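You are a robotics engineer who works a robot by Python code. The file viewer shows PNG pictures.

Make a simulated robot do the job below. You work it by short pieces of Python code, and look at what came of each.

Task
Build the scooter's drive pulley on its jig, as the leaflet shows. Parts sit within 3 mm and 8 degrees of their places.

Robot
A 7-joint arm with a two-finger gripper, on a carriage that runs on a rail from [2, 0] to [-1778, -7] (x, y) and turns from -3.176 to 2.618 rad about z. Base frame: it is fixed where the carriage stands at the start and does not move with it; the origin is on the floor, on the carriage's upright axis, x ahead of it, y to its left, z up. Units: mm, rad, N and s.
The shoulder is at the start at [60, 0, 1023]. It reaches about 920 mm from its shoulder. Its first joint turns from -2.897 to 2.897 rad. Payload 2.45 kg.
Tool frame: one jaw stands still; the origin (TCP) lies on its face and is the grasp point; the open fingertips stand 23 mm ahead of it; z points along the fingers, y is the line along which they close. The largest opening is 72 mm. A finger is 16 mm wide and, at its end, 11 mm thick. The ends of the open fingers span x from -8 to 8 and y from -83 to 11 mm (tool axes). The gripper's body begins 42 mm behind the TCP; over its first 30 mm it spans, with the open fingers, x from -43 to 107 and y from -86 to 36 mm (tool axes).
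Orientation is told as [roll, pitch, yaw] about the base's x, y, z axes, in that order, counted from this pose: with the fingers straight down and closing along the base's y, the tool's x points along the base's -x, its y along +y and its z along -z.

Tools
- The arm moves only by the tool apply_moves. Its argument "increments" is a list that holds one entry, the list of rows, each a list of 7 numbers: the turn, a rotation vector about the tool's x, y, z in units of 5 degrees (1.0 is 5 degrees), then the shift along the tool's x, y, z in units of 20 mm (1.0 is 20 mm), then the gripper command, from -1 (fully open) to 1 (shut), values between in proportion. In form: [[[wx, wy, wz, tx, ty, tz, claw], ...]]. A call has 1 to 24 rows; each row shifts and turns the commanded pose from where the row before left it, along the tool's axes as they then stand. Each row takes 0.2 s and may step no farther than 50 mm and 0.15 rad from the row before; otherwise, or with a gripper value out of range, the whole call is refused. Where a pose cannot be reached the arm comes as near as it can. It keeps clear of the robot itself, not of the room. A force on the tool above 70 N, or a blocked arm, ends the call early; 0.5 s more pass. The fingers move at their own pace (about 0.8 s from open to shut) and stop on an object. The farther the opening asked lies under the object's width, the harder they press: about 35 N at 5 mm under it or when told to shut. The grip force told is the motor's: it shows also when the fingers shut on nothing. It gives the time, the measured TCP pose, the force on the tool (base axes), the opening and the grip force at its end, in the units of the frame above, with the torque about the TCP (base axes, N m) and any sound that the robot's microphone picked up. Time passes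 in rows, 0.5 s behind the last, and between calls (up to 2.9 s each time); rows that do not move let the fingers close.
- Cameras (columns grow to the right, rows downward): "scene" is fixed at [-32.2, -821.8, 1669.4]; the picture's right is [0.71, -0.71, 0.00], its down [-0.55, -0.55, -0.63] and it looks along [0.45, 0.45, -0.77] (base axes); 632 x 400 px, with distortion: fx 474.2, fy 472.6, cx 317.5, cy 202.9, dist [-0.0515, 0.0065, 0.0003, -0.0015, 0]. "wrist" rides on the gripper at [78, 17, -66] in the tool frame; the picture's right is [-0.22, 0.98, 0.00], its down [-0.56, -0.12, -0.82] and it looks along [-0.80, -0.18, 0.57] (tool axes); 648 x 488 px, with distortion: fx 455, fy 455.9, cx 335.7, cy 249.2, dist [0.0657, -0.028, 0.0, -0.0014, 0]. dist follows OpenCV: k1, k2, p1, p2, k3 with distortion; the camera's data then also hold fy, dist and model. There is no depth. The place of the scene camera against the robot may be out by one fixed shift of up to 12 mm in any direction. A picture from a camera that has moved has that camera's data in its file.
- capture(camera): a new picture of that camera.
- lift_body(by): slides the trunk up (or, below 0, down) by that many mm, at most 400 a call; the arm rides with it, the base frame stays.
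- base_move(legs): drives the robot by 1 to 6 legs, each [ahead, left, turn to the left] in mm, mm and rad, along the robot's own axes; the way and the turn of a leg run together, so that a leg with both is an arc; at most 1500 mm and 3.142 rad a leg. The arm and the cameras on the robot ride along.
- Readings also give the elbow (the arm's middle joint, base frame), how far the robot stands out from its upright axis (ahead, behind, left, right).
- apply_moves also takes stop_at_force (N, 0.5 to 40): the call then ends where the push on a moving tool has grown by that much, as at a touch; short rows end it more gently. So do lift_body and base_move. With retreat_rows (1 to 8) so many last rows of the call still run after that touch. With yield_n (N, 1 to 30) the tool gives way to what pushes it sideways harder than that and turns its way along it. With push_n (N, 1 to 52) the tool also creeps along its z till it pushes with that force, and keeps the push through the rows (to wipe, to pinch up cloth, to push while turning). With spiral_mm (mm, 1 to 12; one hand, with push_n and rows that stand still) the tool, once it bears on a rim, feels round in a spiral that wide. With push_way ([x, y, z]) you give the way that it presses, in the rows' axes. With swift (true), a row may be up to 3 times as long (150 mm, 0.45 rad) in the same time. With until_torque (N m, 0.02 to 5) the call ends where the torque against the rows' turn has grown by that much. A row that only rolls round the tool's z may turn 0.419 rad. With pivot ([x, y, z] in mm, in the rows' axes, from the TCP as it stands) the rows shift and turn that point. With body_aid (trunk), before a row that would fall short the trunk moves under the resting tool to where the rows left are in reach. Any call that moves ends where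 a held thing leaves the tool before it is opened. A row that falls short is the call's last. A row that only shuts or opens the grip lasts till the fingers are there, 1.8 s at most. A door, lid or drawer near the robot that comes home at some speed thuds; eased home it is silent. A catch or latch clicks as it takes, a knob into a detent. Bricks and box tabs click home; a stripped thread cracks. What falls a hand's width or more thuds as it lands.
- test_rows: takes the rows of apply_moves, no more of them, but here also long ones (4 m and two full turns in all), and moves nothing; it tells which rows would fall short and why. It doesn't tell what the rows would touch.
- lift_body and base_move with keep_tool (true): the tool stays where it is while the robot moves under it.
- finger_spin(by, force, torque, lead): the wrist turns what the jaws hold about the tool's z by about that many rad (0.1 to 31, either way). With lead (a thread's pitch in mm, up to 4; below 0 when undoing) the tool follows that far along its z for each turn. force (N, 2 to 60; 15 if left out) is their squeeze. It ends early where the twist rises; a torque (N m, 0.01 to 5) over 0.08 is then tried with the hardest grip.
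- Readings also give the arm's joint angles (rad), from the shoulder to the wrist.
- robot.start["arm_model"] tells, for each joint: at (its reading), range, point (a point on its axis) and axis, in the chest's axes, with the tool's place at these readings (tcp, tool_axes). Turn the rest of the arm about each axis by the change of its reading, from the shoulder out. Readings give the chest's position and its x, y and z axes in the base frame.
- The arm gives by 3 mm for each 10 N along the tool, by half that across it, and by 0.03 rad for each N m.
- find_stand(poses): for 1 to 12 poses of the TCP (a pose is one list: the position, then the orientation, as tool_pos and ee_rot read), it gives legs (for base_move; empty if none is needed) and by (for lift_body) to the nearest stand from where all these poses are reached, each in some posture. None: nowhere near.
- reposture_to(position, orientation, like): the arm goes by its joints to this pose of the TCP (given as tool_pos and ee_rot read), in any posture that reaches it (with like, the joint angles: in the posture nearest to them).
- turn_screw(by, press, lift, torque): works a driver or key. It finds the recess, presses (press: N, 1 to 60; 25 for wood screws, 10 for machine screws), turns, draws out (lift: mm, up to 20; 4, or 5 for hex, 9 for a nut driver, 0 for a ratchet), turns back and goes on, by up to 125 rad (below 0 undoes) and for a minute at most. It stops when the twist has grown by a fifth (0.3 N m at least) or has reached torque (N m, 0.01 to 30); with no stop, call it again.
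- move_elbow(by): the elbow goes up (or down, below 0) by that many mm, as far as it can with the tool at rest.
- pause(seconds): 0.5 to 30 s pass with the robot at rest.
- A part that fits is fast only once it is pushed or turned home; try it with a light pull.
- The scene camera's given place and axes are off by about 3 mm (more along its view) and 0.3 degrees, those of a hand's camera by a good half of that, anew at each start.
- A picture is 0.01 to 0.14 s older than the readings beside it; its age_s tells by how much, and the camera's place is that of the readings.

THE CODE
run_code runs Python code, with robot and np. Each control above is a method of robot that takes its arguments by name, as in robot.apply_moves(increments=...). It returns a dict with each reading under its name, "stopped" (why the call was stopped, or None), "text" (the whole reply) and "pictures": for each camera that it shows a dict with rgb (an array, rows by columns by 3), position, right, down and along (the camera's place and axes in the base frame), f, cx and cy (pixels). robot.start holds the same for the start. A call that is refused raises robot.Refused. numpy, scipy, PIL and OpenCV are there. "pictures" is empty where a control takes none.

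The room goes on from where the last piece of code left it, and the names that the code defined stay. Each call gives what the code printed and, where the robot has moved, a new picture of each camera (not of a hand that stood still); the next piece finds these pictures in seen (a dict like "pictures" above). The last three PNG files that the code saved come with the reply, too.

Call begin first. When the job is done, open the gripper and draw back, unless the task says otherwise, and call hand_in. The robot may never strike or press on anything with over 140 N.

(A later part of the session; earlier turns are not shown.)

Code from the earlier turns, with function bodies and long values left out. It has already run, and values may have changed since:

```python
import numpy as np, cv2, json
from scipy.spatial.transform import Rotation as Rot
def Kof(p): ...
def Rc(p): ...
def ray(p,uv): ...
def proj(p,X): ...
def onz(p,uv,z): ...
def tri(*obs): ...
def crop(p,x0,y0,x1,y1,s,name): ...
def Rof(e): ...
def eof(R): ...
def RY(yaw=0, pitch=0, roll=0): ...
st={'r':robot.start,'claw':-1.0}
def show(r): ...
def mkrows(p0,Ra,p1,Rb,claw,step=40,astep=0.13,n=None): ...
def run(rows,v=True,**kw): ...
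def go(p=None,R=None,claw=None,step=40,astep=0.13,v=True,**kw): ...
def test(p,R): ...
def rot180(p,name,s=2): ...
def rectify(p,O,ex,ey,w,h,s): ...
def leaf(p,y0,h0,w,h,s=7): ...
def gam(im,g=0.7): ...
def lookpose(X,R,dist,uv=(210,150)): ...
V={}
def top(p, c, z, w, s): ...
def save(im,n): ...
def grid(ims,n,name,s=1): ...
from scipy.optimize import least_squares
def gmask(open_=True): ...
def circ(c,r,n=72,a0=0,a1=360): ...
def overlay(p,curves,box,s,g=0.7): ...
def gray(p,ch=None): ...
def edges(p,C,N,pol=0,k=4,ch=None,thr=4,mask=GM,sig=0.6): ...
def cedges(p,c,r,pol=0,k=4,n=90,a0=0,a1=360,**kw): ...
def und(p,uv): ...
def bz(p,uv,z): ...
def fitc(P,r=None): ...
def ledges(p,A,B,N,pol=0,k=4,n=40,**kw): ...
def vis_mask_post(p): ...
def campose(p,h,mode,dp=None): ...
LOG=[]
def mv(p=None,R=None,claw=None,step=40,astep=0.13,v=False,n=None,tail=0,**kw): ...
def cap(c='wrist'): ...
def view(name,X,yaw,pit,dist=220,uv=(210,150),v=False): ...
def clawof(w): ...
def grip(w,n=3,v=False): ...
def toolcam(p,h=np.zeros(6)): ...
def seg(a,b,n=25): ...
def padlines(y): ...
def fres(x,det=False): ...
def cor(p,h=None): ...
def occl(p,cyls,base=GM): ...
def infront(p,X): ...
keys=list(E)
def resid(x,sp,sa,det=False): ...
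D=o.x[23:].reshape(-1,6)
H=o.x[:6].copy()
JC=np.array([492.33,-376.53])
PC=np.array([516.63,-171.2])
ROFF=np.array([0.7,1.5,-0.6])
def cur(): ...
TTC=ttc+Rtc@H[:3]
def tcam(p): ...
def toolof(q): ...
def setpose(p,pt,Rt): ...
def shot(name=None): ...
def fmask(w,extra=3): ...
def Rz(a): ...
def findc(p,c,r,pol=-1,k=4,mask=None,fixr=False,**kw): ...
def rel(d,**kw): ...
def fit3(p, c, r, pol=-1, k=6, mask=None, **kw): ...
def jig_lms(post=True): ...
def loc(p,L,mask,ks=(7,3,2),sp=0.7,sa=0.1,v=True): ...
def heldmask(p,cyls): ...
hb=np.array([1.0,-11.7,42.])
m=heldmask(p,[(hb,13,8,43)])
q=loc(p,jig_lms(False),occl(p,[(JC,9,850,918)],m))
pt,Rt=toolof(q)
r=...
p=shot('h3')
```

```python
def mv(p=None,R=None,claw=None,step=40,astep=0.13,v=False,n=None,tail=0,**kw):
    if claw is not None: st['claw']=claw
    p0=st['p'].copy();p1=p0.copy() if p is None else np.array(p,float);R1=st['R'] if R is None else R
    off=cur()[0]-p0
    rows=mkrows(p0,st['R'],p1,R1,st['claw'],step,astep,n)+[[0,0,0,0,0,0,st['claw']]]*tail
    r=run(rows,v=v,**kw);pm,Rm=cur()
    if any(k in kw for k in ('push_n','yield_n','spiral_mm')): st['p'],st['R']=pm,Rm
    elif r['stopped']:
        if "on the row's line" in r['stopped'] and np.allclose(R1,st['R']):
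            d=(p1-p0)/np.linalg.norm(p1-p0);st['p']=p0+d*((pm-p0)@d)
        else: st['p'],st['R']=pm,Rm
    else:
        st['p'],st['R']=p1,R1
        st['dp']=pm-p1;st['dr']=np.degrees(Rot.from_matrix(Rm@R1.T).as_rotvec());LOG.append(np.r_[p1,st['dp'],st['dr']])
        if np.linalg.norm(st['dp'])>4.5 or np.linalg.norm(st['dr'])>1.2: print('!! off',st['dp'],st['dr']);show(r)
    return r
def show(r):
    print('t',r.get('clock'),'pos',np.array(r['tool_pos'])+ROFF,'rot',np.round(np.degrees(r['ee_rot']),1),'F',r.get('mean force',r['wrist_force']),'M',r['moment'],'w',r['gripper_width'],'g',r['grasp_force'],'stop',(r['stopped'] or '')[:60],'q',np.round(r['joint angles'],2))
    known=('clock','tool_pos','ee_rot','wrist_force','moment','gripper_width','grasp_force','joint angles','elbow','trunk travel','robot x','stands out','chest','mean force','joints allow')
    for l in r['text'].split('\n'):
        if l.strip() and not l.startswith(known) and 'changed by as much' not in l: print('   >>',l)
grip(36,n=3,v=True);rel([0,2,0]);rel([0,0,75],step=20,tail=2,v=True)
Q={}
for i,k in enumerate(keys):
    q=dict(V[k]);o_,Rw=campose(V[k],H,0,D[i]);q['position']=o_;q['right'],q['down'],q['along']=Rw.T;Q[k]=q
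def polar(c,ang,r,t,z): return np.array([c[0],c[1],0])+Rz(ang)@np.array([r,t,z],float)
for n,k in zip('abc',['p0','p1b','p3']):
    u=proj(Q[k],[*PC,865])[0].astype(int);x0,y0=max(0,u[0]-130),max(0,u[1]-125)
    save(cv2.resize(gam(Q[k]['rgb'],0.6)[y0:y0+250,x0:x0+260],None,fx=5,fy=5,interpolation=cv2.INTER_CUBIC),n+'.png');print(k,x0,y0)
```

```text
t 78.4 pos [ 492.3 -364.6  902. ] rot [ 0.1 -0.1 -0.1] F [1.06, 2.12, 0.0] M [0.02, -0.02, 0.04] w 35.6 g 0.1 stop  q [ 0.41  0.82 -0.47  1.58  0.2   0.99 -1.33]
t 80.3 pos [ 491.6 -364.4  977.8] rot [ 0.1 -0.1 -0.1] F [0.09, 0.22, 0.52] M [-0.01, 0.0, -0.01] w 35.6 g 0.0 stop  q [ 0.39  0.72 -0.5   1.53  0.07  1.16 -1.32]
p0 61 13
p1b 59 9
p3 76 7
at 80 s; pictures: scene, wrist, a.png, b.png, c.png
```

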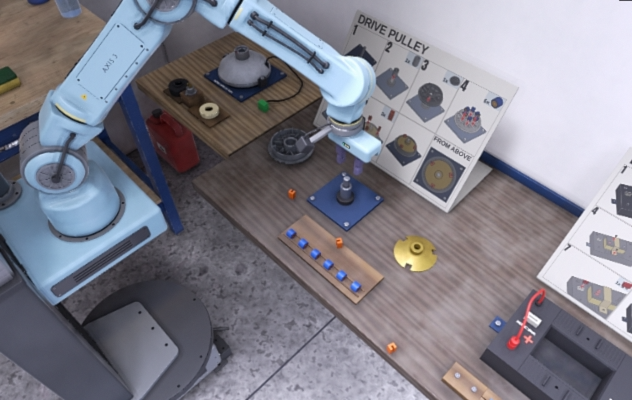

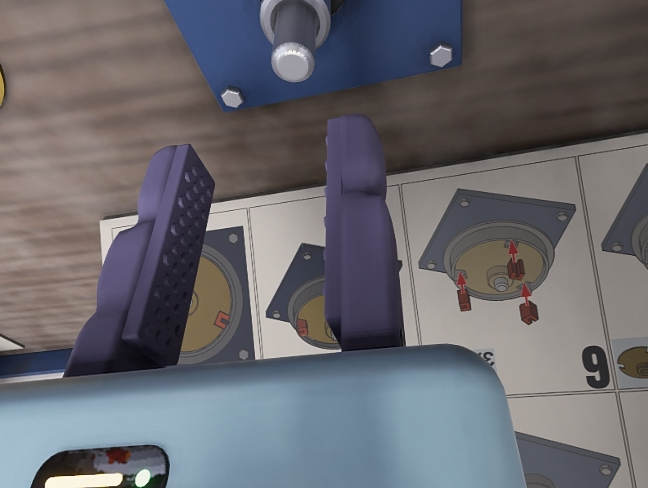

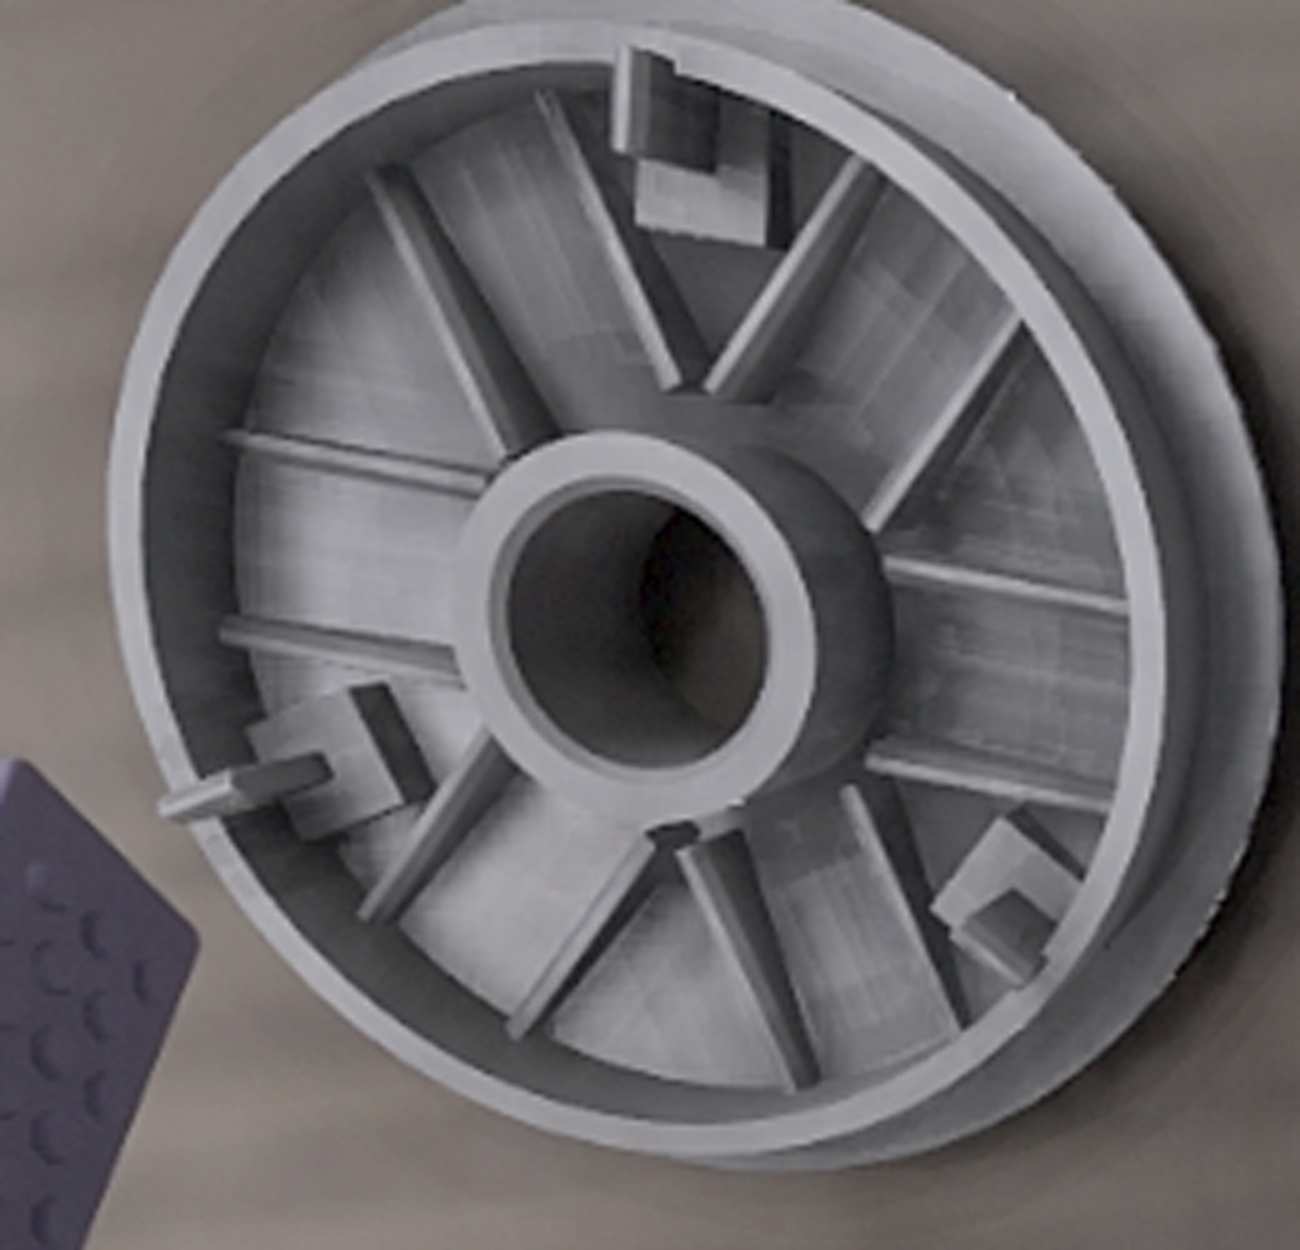

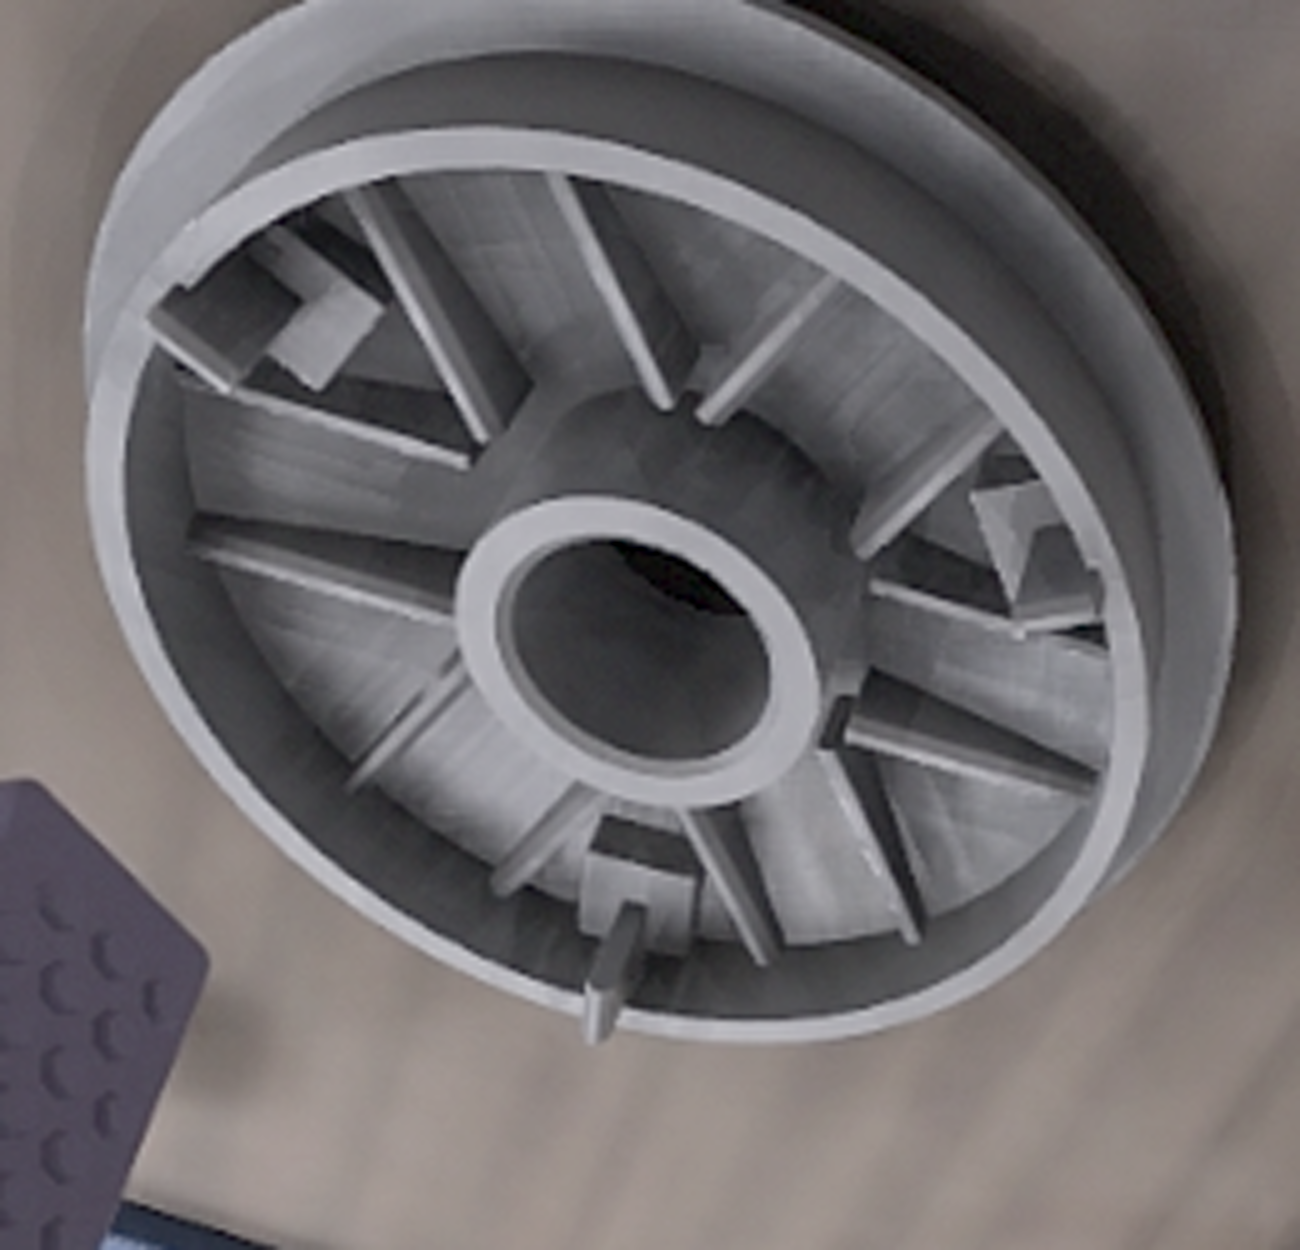

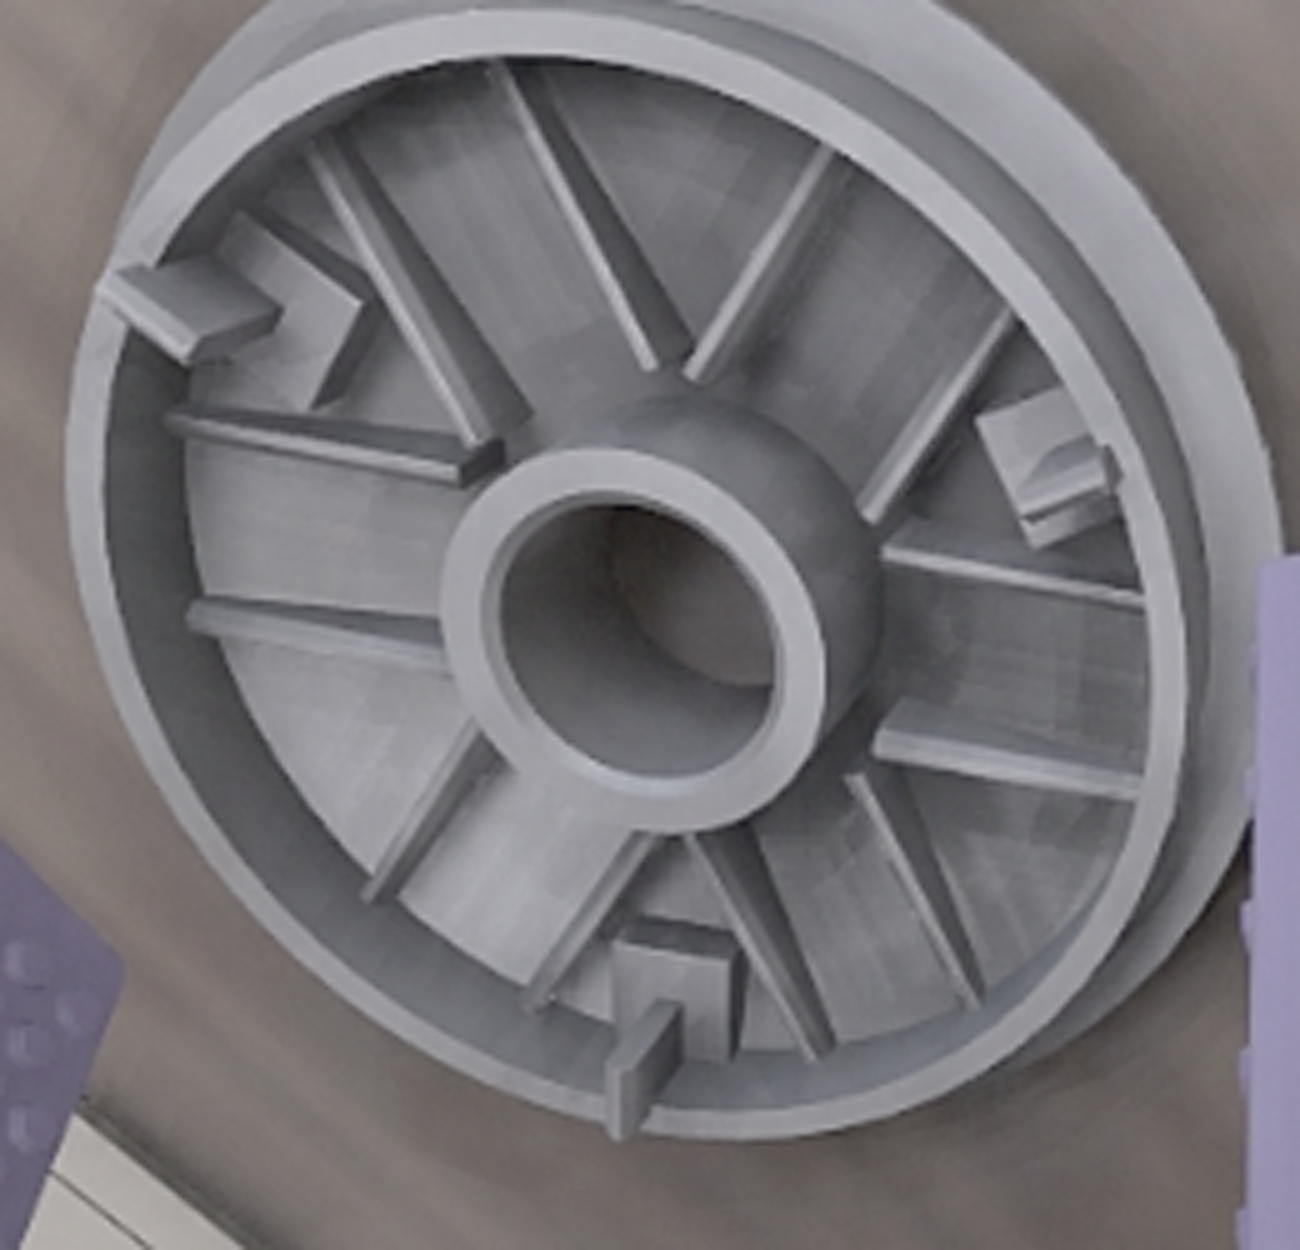

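```python
O={'p0':(61,13),'p1b':(59,9),'p3':(76,7)}
def zz(k,u,s=5): return (Q[k],((u[0]+.5)/s-.5+O[k][0],(u[1]+.5)/s-.5+O[k][1]))
for n,a,b,c in [('ped160ccw',(637,226),(320,390),(977,419)),('ped160cw',(766,245),(383,310),(1037,547)),('rib160in',(622,150),(228,388),(1025,512)),('rib160out',(622,48),(150,318),(1105,470)),('wall in ccw',(672,385),(466,463),(868,518)),('wall in cw',(712,390),(485,440),(885,553)),('wall out',(365,915),(765,963),(172,420)),('wall out2',(515,1035),(910,940),(192,618)),('ped280a',(350,690),(590,850),(362,303)),('ped280b',(405,805),(700,880),(312,405)),('rib280out',(163,808),(592,1043),(102,292)),('rib280in',(235,790),(598,985),(185,358)),('floor rim',(400,905),(780,945),(188,452))]:
    X,e=tri(zz('p0',a),zz('p1b',b),zz('p3',c));d=X[:2]-PC;print(n,'r',np.hypot(*d).round(1),'ang',(np.degrees(np.arctan2(d[1],d[0]))%360).round(1),'z-top',(X[2]-870.28).round(1),e)
# rollers
for k in ['r0','r1','r2','r3']:
    Q[k]=Q.get(k,cor(V[k]))
for n,ob in [('r1 +y face',[('r0',(283,115)),('r3',(180,61))]),('r2 +y face',[('r0',(205,128)),('r3',(185,145))]),('r3',[('r0',(133,141)),('r3',(190,208))]),('r4',[('r0',(63,153)),('r3',(193,262)),('r1',(312,119)),('r2',(181,24))]),('r5',[('r3',(196,308)),('r1',(234,133)),('r2',(187,115))]),('r6',[('r3',(200,353)),('r1',(160,146)),('r2',(192,188))])]:
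    print(n,*tri(*[(Q[k],u) for k,u in ob]))
crop(V['r1'],100,20,620,200,3,'a.png');crop(V['r3'],120,20,320,240,6,'b.png')
```

```text
ped160ccw r 34.5 ang 170.1 z-top -10.6 [0.12, 0.12, 0.23]
ped160cw r 34.7 ang 150.7 z-top -10.4 [0.2, 0.37, 0.29]
rib160in r 39.3 ang 160.1 z-top 5.8 [0.2, 0.05, 0.25]
rib160out r 46.6 ang 160.9 z-top 4.4 [0.4, 0.28, 0.18]
wall in ccw r 21.3 ang 165.0 z-top -10.1 [0.12, 0.05, 0.16]
wall in cw r 21.4 ang 155.8 z-top -10.3 [0.15, 0.13, 0.05]
wall out r 45.5 ang 298.7 z-top -10.2 [0.1, 0.3, 0.23]
wall out2 r 45.6 ang 321.4 z-top -10.3 [0.3, 0.24, 0.1]
ped280a r 34.8 ang 271.0 z-top -10.9 [0.12, 0.12, 0.01]
ped280b r 35.2 ang 289.9 z-top -11.7 [0.1, 0.46, 0.54]
rib280out r 46.1 ang 280.1 z-top 6.1 [0.24, 0.3, 0.07]
rib280in r 38.9 ang 280.7 z-top 5.3 [0.24, 0.51, 0.28]
floor rim r 43.0 ang 301.3 z-top -10.4 [1.1, 0.51, 0.71]
r1 +y face [ 336.98 -361.63  854.63] [0.35, 0.35]
r2 +y face [ 336.7  -398.46  854.27] [0.46, 0.46]
r3 [ 336.96 -433.91  853.29] [0.25, 0.25]
r4 [ 337.25 -468.27  855.65] [0.57, 1.2, 1.16, 1.37]
r5 [ 337.46 -504.36  854.83] [1.4, 1.12, 1.85]
r6 [ 338.56 -539.92  857.11] [1.59, 0.51, 1.62]
at 80 s; pictures: a.png, b.png
```

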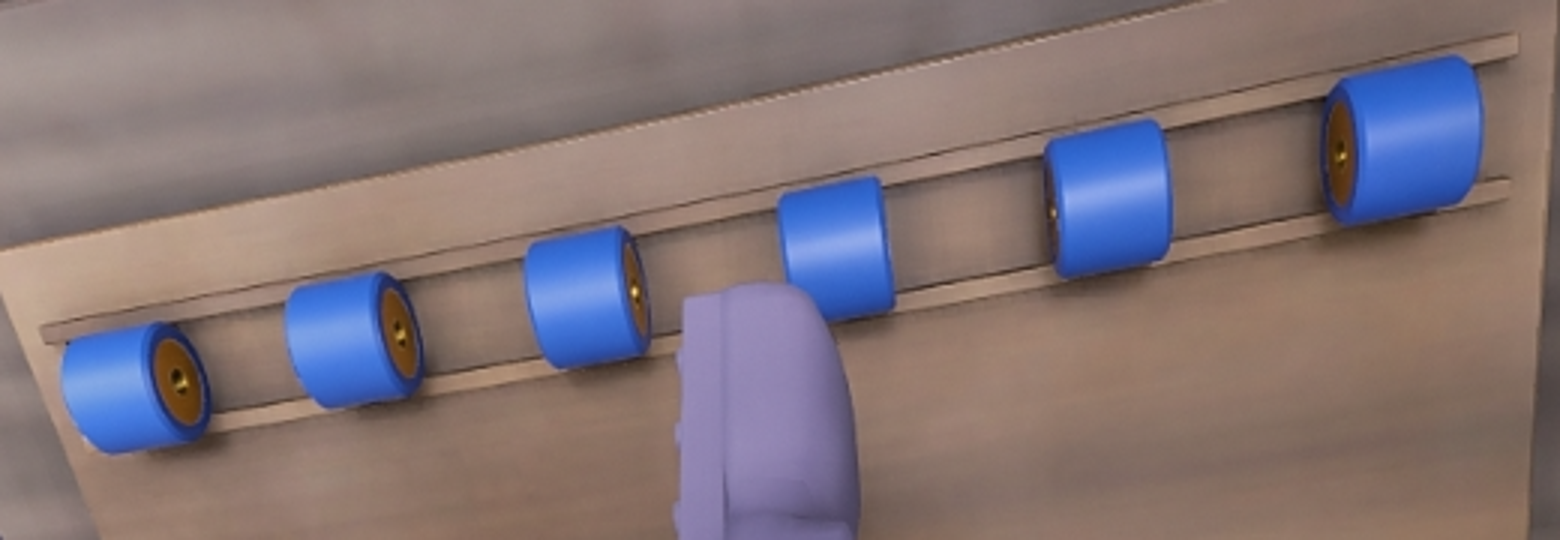

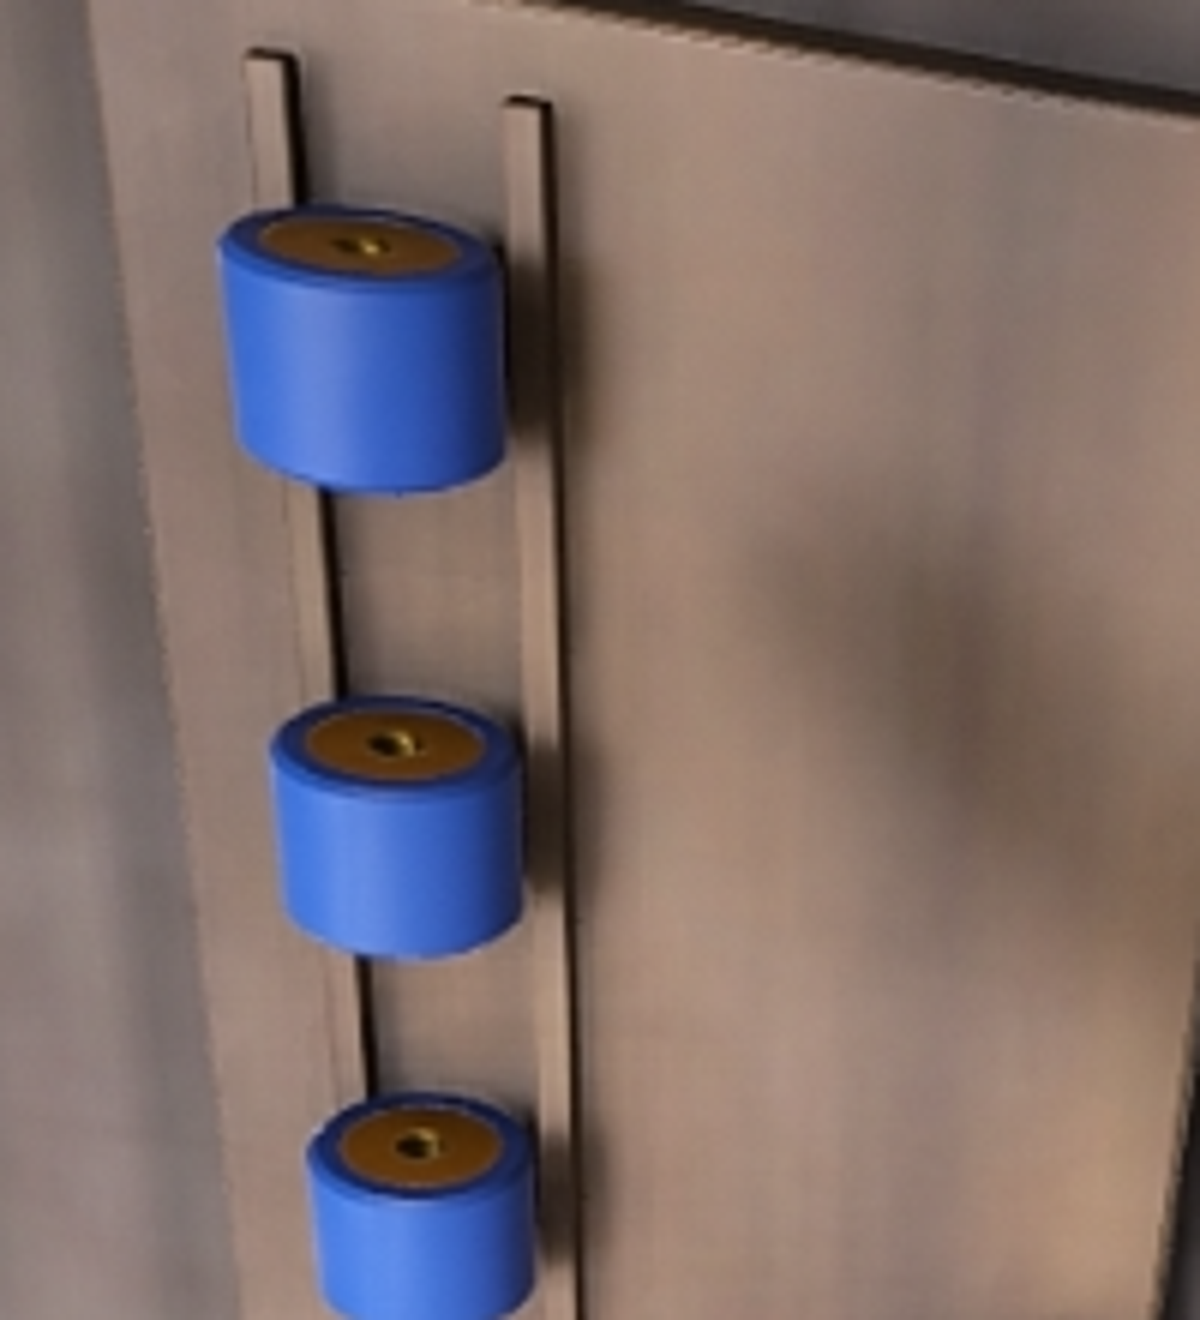

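```python
PZ=870.28;PANG=160.4
def pul_lms(c,z,hub=True):
    c=np.array([c[0],c[1],z]);L=[dict(t='c',c=c,r=45.81,pol=1,sg=0.3,n=120),dict(t='c',c=c,r=48.88,pol=-1,sg=0.3,n=120)]
    if hub:L.append(dict(t='c',c=c,r=16.99,pol=-1,sg=0.3))
    return L
def pul_curves(c,z,ang):
    C=[circ([c[0],c[1],z],r) for r in (16.99,45.81,48.88)];W=[];Rb=[]
    for i in range(6):
        for t in(-9,9):W.append(seg(polar(c,ang+30+60*i,19.3,t,z-10.2),polar(c,ang+30+60*i,44.7,t,z-10.2),14))
    for i in range(3):
        a=ang+120*i;Rb+=[seg(polar(c,a,39,0,z+5.7),polar(c,a,46,0,z+5.7),6),seg(polar(c,a,34.1,-5.8,z-10.6),polar(c,a,34.1,5.8,z-10.6),8)]
    return [np.vstack(C),np.vstack(W),np.vstack(Rb)]
R=RY(-19.6);grip(43)
hp=np.array([0,-18.3,14.5])
mv(np.array([*PC,PZ+70])-R@hp,R);mv(np.array([*PC,PZ+22])-R@hp,R,step=20,tail=3,v=True)
p=shot('k0');q=loc(p,pul_lms(PC,PZ),fmask(43));pt,Rt=toolof(q);print('hub in tool',Rt.T@(np.array([*PC,PZ])-pt),np.degrees(eof(Rt)))
save(overlay(q,pul_curves(PC,PZ,PANG),(90,0,440,280),4),'a.png')
```

```text
t 84.2 pos [ 521.  -156.8  905.2] rot [ -0.2   0.1 -19.5] F [-0.23, -0.17, -0.06] M [0.01, 0.02, 0.02] w 42.7 g 0.2 stop  q [-0.09  0.7  -0.59  1.9   0.36  0.83 -0.71]
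   c 55 0.03 0.05;   c 55 -0.02 0.03;   c 61 -0.01 0.03;
   corr [ 0.46 -0.13  0.39  0.01 -0.05  0.  ]
hub in tool [  0.17 -15.45  35.7 ] [ -0.13  -0.1  -19.53]
at 84 s; pictures: scene, wrist, a.png
```

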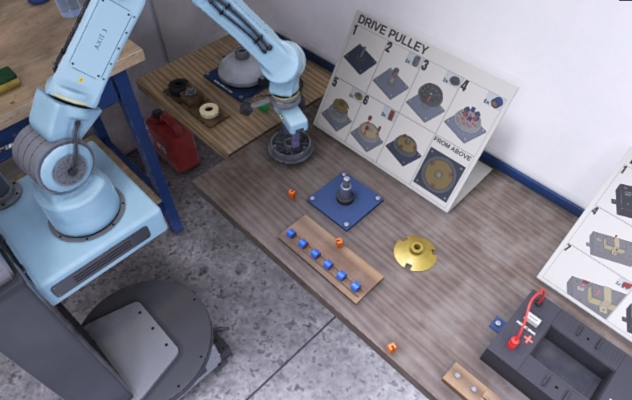

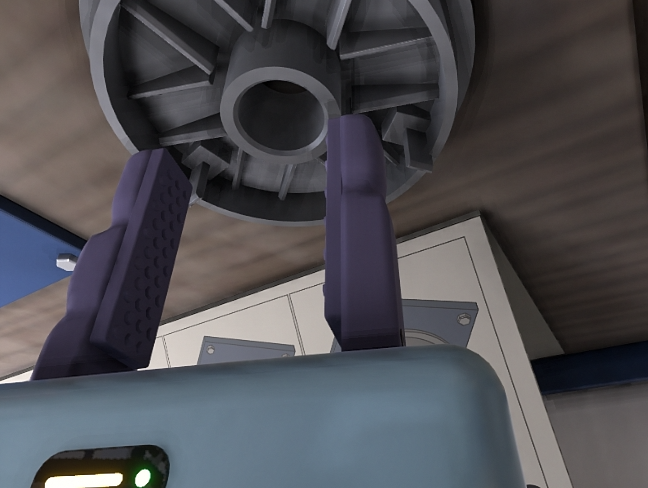

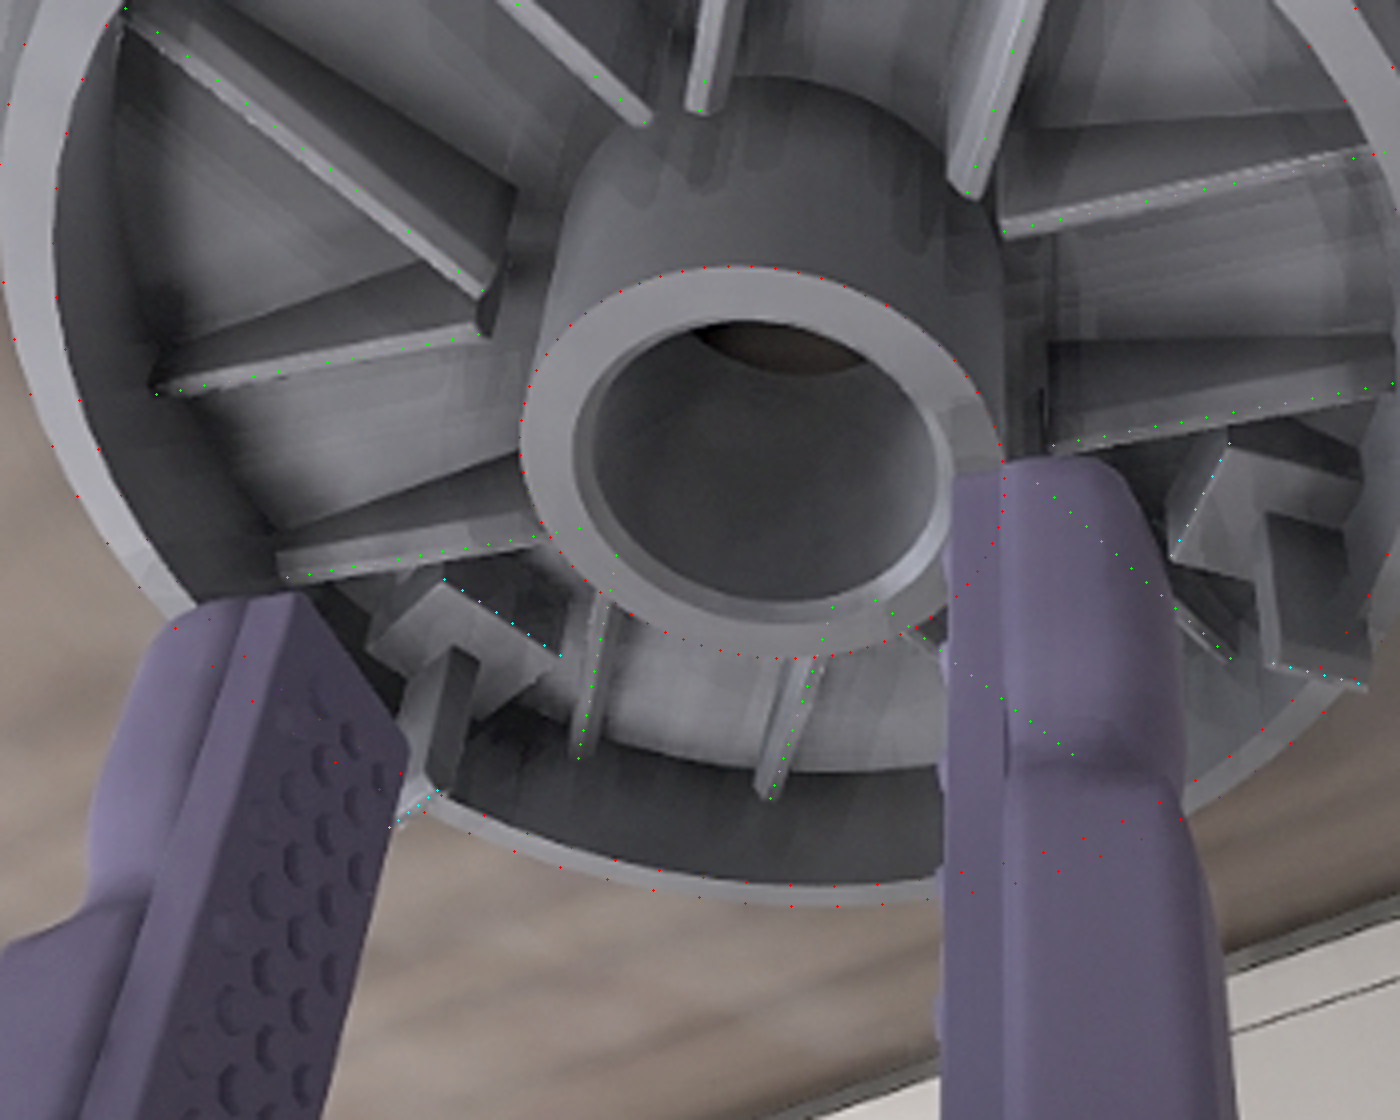

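```python
def where(L,mask,name=None,v=False):
    p=shot(name);q=loc(p,L,mask(p) if callable(mask) else mask,v=v);st['q']=q;return toolof(q)
def servo(goal,h,L,mask,tol=0.4,it=3,v=True):
    # bring tool point h to goal
    for i in range(it+1):
        pt,Rt=where(L,mask);e=np.array(goal,float)-(pt+Rt@h)
        if v:print('  servo err',e,'rot',np.degrees(Rot.from_matrix(Rt@st['R'].T).as_rotvec()))
        if (np.hypot(*e[:2])<tol and abs(e[2])<1.0) or i==it:break
        rel(e,step=10,tail=2)
    return e
L=pul_lms(PC,PZ);m=fmask(43)
e=servo([*PC,PZ+11],hp,L,m)
r=rel([0,0,-11+e[2]+0.3],step=3,stop_at_force=5,tail=2,v=True)
pt,Rt=where(L,m,'k1',True);print('hub in tool',Rt.T@(np.array([*PC,PZ])-pt))
```

```text
servo err [  0.81   2.68 -10.21] rot [-0.15 -0.04  0.07]
  servo err [-0.01 -0.35 -0.32] rot [-0.14 -0.    0.18]
t 86.5 pos [ 522.2 -151.5  884.9] rot [ -0.2   0.1 -19.5] F [0.29, 0.69, -0.32] M [-0.02, 0.02, 0.04] w 42.7 g 0.1 stop  q [-0.08  0.74 -0.56  1.91  0.4   0.78 -0.71]
   c 77 0.03 0.04;   c 62 -0.02 0.04;   c 63 -0.03 0.04;
   corr [-0.02 -0.11  0.97  0.03 -0.05  0.  ]
hub in tool [ -0.32 -20.11  15.23]
at 87 s; pictures: scene, wrist
```

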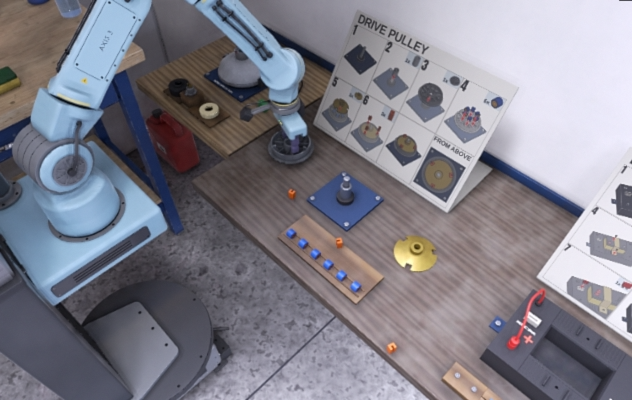

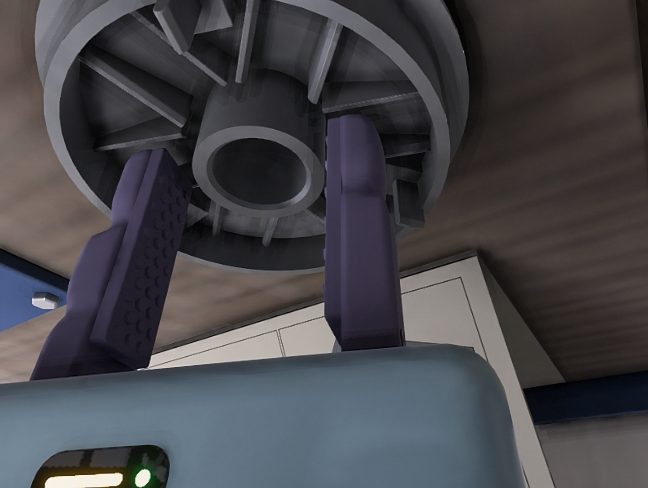

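```python
def rep(tag):
    pt,Rt=where(L,m);print(tag.ljust(16),'cmd',st['p']-P0,'vis-cmd',pt-st['p'],'read-cmd',cur()[0]-st['p'],'rot',np.degrees(Rot.from_matrix(Rt@st['R'].T).as_rotvec()))
P0=st['p'].copy();rep('now')
st['r']=robot.pause(seconds=2);rep('pause')
rel([0,0,20],step=10);rep('up20')
st['r']=robot.pause(seconds=2);rep('pause')
for d in ([0,1,0],[0,1,0],[0,1,0],[0,-1,0],[0,-1,0],[0,-1,0],[1,0,0],[1,0,0],[-1,0,0],[-1,0,0],[-1,0,0],[0,0,-2],[0,0,-2],[0,0,-2],[0,0,2],[0,0,2]):
    rel(d);rep(str(d))
```

```text
now              cmd [0. 0. 0.] vis-cmd [-0.55 -0.81 -0.1 ] read-cmd [-1.38 -0.22 -0.65] rot [-0.19 -0.02  0.12]
pause            cmd [0. 0. 0.] vis-cmd [-0.58 -0.79 -0.03] read-cmd [-1.38 -0.12 -0.55] rot [-0.16 -0.02  0.12]
up20             cmd [ 0.  0. 20.] vis-cmd [-1.43 -1.37  0.57] read-cmd [-1.78 -1.62  0.65] rot [-0.15 -0.08  0.11]
pause            cmd [ 0.  0. 20.] vis-cmd [-1.3  -1.36  0.26] read-cmd [-1.68 -1.52  0.35] rot [-0.13 -0.06  0.12]
[0, 1, 0]        cmd [ 0.  1. 20.] vis-cmd [-0.5  -1.52  0.29] read-cmd [-1.08 -1.82 -0.55] rot [-0.15 -0.07  0.09]
[0, 1, 0]        cmd [ 0.  2. 20.] vis-cmd [ 0.27 -1.77  0.31] read-cmd [ 0.22 -2.32 -0.15] rot [-0.17 -0.05  0.1 ]
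[0, 1, 0]        cmd [ 0.  3. 20.] vis-cmd [-0.54 -1.98  0.26] read-cmd [ 0.42 -3.02 -1.25] rot [-0.14 -0.01  0.13]
[0, -1, 0]       cmd [ 0.  2. 20.] vis-cmd [ 0.34 -1.82  0.32] read-cmd [-0.38 -2.52  0.55] rot [-0.14 -0.07  0.03]
[0, -1, 0]       cmd [ 0.  1. 20.] vis-cmd [-0.8  -1.82  0.18] read-cmd [-1.18 -1.72 -0.25] rot [-0.15 -0.04  0.12]
[0, -1, 0]       cmd [ 0.  0. 20.] vis-cmd [-0.87 -1.86  0.22] read-cmd [-1.28 -0.62 -0.45] rot [-0.15 -0.05  0.11]
[1, 0, 0]        cmd [ 1.  0. 20.] vis-cmd [-0.26 -1.7   0.32] read-cmd [-1.08 -1.72  0.95] rot [-0.16 -0.05  0.13]
[1, 0, 0]        cmd [ 2.  0. 20.] vis-cmd [ 0.2  -1.68  0.28] read-cmd [-0.98 -1.32  0.15] rot [-0.18 -0.05  0.13]
[-1, 0, 0]       cmd [ 1.  0. 20.] vis-cmd [-0.34 -0.93 -0.66] read-cmd [-1.28 -0.72 -0.85] rot [-0.18 -0.03  0.12]
[-1, 0, 0]       cmd [ 0.  0. 20.] vis-cmd [-1.07 -0.89  0.34] read-cmd [-2.08 -0.42  0.35] rot [-0.16 -0.05  0.12]
[-1, 0, 0]       cmd [-1.  0. 20.] vis-cmd [-1.39 -0.9   0.15] read-cmd [-1.68 -1.32  0.75] rot [-0.19 -0.03  0.09]
[0, 0, -2]       cmd [-1.  0. 18.] vis-cmd [-1.13 -0.87  0.05] read-cmd [-0.98  0.48 -1.15] rot [-0.16 -0.04  0.08]
[0, 0, -2]       cmd [-1.  0. 16.] vis-cmd [-1.14 -0.87  0.59] read-cmd [-1.98 -0.12  0.35] rot [-0.15 -0.02  0.04]
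[0, 0, -2]       cmd [-1.  0. 14.] vis-cmd [-0.38 -1.59  0.44] read-cmd [-0.68 -1.32  0.15] rot [-0.16 -0.05  0.07]
[0, 0, 2]        cmd [-1.  0. 16.] vis-cmd [-0.57 -1.6  -0.01] read-cmd [-0.58 -1.72 -1.05] rot [-0.15 -0.02  0.12]
[0, 0, 2]        cmd [-1.  0. 18.] vis-cmd [-0.64 -1.6   0.17] read-cmd [-1.38 -0.02 -0.75] rot [-0.16 -0.05  0.15]
at 100 s; pictures: scene, wrist
```

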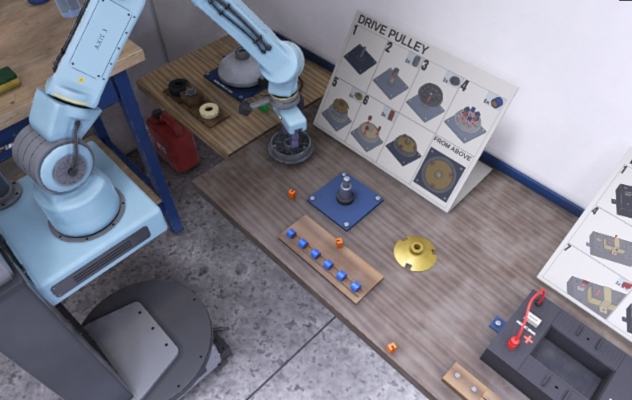

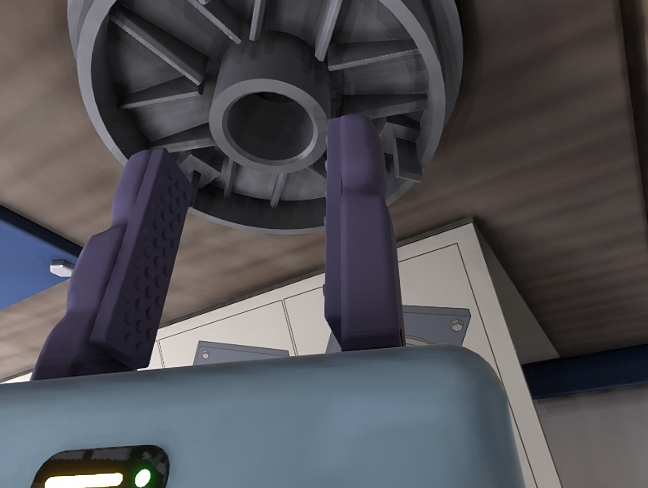

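```python
hp=np.array([0,-18.3,14.3])
e=servo([*PC,PZ+11],hp,L,m,tol=0.6,it=2)
r=rel([0,0,-11+e[2]],step=3,stop_at_force=5,tail=1)
e=servo([*PC,PZ],np.array([0,-17.6,14.3]),L,m,tol=0.6,it=2)
r=grip(36.5,n=2,v=True);r=grip(0,n=5,v=True)
def inhand_pul(name,c0):
    p=shot(name);t=tcam(p);mk=fmask(p['w']);c=np.array(c0,float)
    for k in (6,3,2):
        ee=[(r_,cedges(t,c,r_,pol,k,n=120,mask=mk)) for r_,pol in((16.99,-1),(45.81,1),(48.88,-1))]
        def f(x):
            Rr=Rot.from_rotvec([x[3],x[4],0]).as_matrix();out=[]
            for r_,e in ee:
                if len(e)<3:continue
                d=(und(t,e)@Rc(t))@Rr;o=Rr.T@(TTC-x[:3]);P=o+d*(-o[2]/d[:,2])[:,None];out.append(np.hypot(P[:,0],P[:,1])-r_)
            return np.concatenate(out)
        o=least_squares(f,np.r_[c,0,0],loss='cauchy',f_scale=0.2);c=o.x[:3]
    print('pulley in tool',c,'tilt',np.degrees(o.x[3:]),np.median(abs(o.fun)).round(2));return c
c=inhand_pul('k2',[0,-17,14.3])
rel([0,0,4],step=2,tail=3,v=True);c=inhand_pul('k3',c)
```

```text
servo err [ 0.77 -1.03 -8.18] rot [-0.17 -0.04  0.15]
  servo err [1.16 0.68 0.34] rot [-0.12  0.02  0.12]
  servo err [-1.06 -0.01 -0.75] rot [-0.15 -0.05  0.11]
  servo err [-1.79 -1.23  0.39] rot [-0.13 -0.05  0.08]
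  servo err [ 0.41 -0.53 -0.54] rot [-0.15 -0.04  0.11]
  servo err [-0.31  0.15 -0.59] rot [-0.16  0.    0.09]
t 104.5 pos [ 522.5 -155.2  884.2] rot [ -0.2   0.1 -19.5] F [0.04, 0.14, 0.05] M [-0.02, 0.01, 0.01] w 36.5 g 0.0 stop  q [-0.06  0.74 -0.55  1.91  0.39  0.77 -0.71]
t 106.1 pos [ 522.5 -155.3  884.2] rot [ -0.2   0.1 -19.5] F [-0.06, -0.32, -0.31] M [0.03, 0.01, 0.0] w 33.5 g 34.4 stop  q [-0.06  0.74 -0.55  1.91  0.39  0.77 -0.71]
pulley in tool [  0.37 -17.42  14.45] tilt [-0.09  0.12] 0.04
t 107.2 pos [ 522.3 -154.4  888.5] rot [ -0.1   0.1 -19.5] F [-0.49, 0.24, -2.76] M [0.04, -0.03, 0.0] w 33.5 g 35.4 stop  q [-0.06  0.73 -0.55  1.9   0.39  0.78 -0.7 ]
pulley in tool [  0.37 -17.42  14.45] tilt [-0.09  0.15] 0.04
at 107 s; pictures: scene, wrist
```

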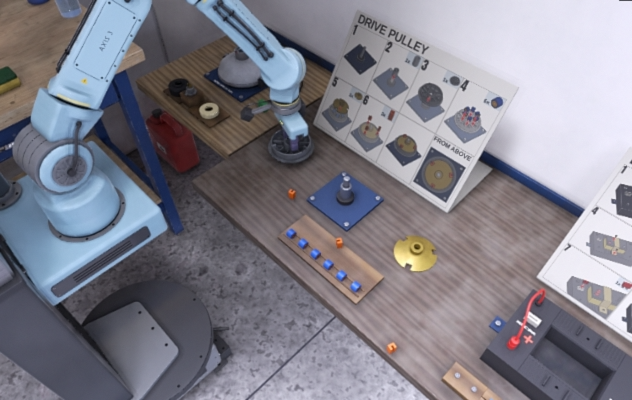

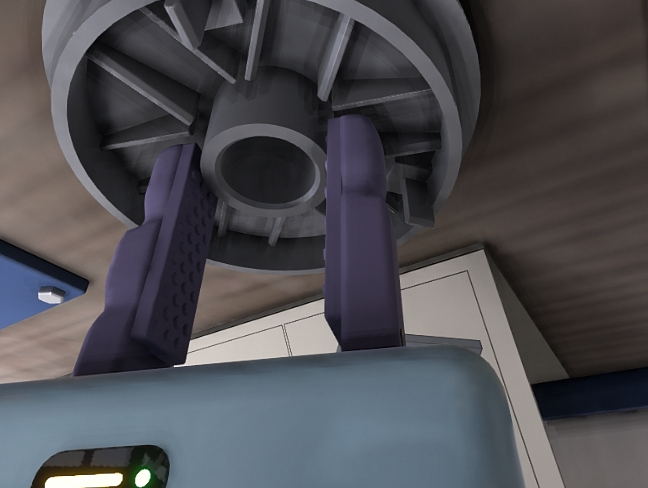

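```python
hp=c.copy();hpb=hp+[0,0,30.2]
rel([0,0,100],step=15)
R=RY(0)
mv(np.array([*JC,945])-R@hpb,R,step=15,astep=0.05,tail=2,v=True)
c=inhand_pul('k4',hp);p=V['k4'];pt,Rt=toolof(p);e=np.array([*JC,945])-(pt+Rt@hpb);print(e)
rel([e[0],e[1],-20],step=8,tail=1)
r=rel([0,0,-27],step=4,stop_at_force=4,tail=2,v=True)
p=shot('k5');pt,Rt=toolof(p);print(pt+Rt@hpb)
save(overlay(p,[circ([*JC,916.15],6.56)],(150,60,400,260),6),'a.png')
```

```text
t 112.4 pos [ 491.2 -360.4  988.6] rot [-0.1  0.   0.1] F [-0.24, -0.43, -2.44] M [0.03, 0.0, 0.02] w 33.5 g 34.9 stop  q [ 0.37  0.7  -0.52  1.53  0.06  1.19 -1.32]
pulley in tool [  0.36 -17.41  14.45] tilt [-0.09  0.16] 0.04
[0.12 0.97 0.62]
t 115.3 pos [ 492.4 -356.9  942.4] rot [-0.1  0.   0.1] F [0.44, -0.16, -2.76] M [0.04, 0.0, -0.01] w 33.5 g 35.3 stop  q [ 0.39  0.76 -0.49  1.58  0.13  1.06 -1.31]
[ 492.3  -375.86  898.09]
at 115 s; pictures: scene, wrist, a.png
```

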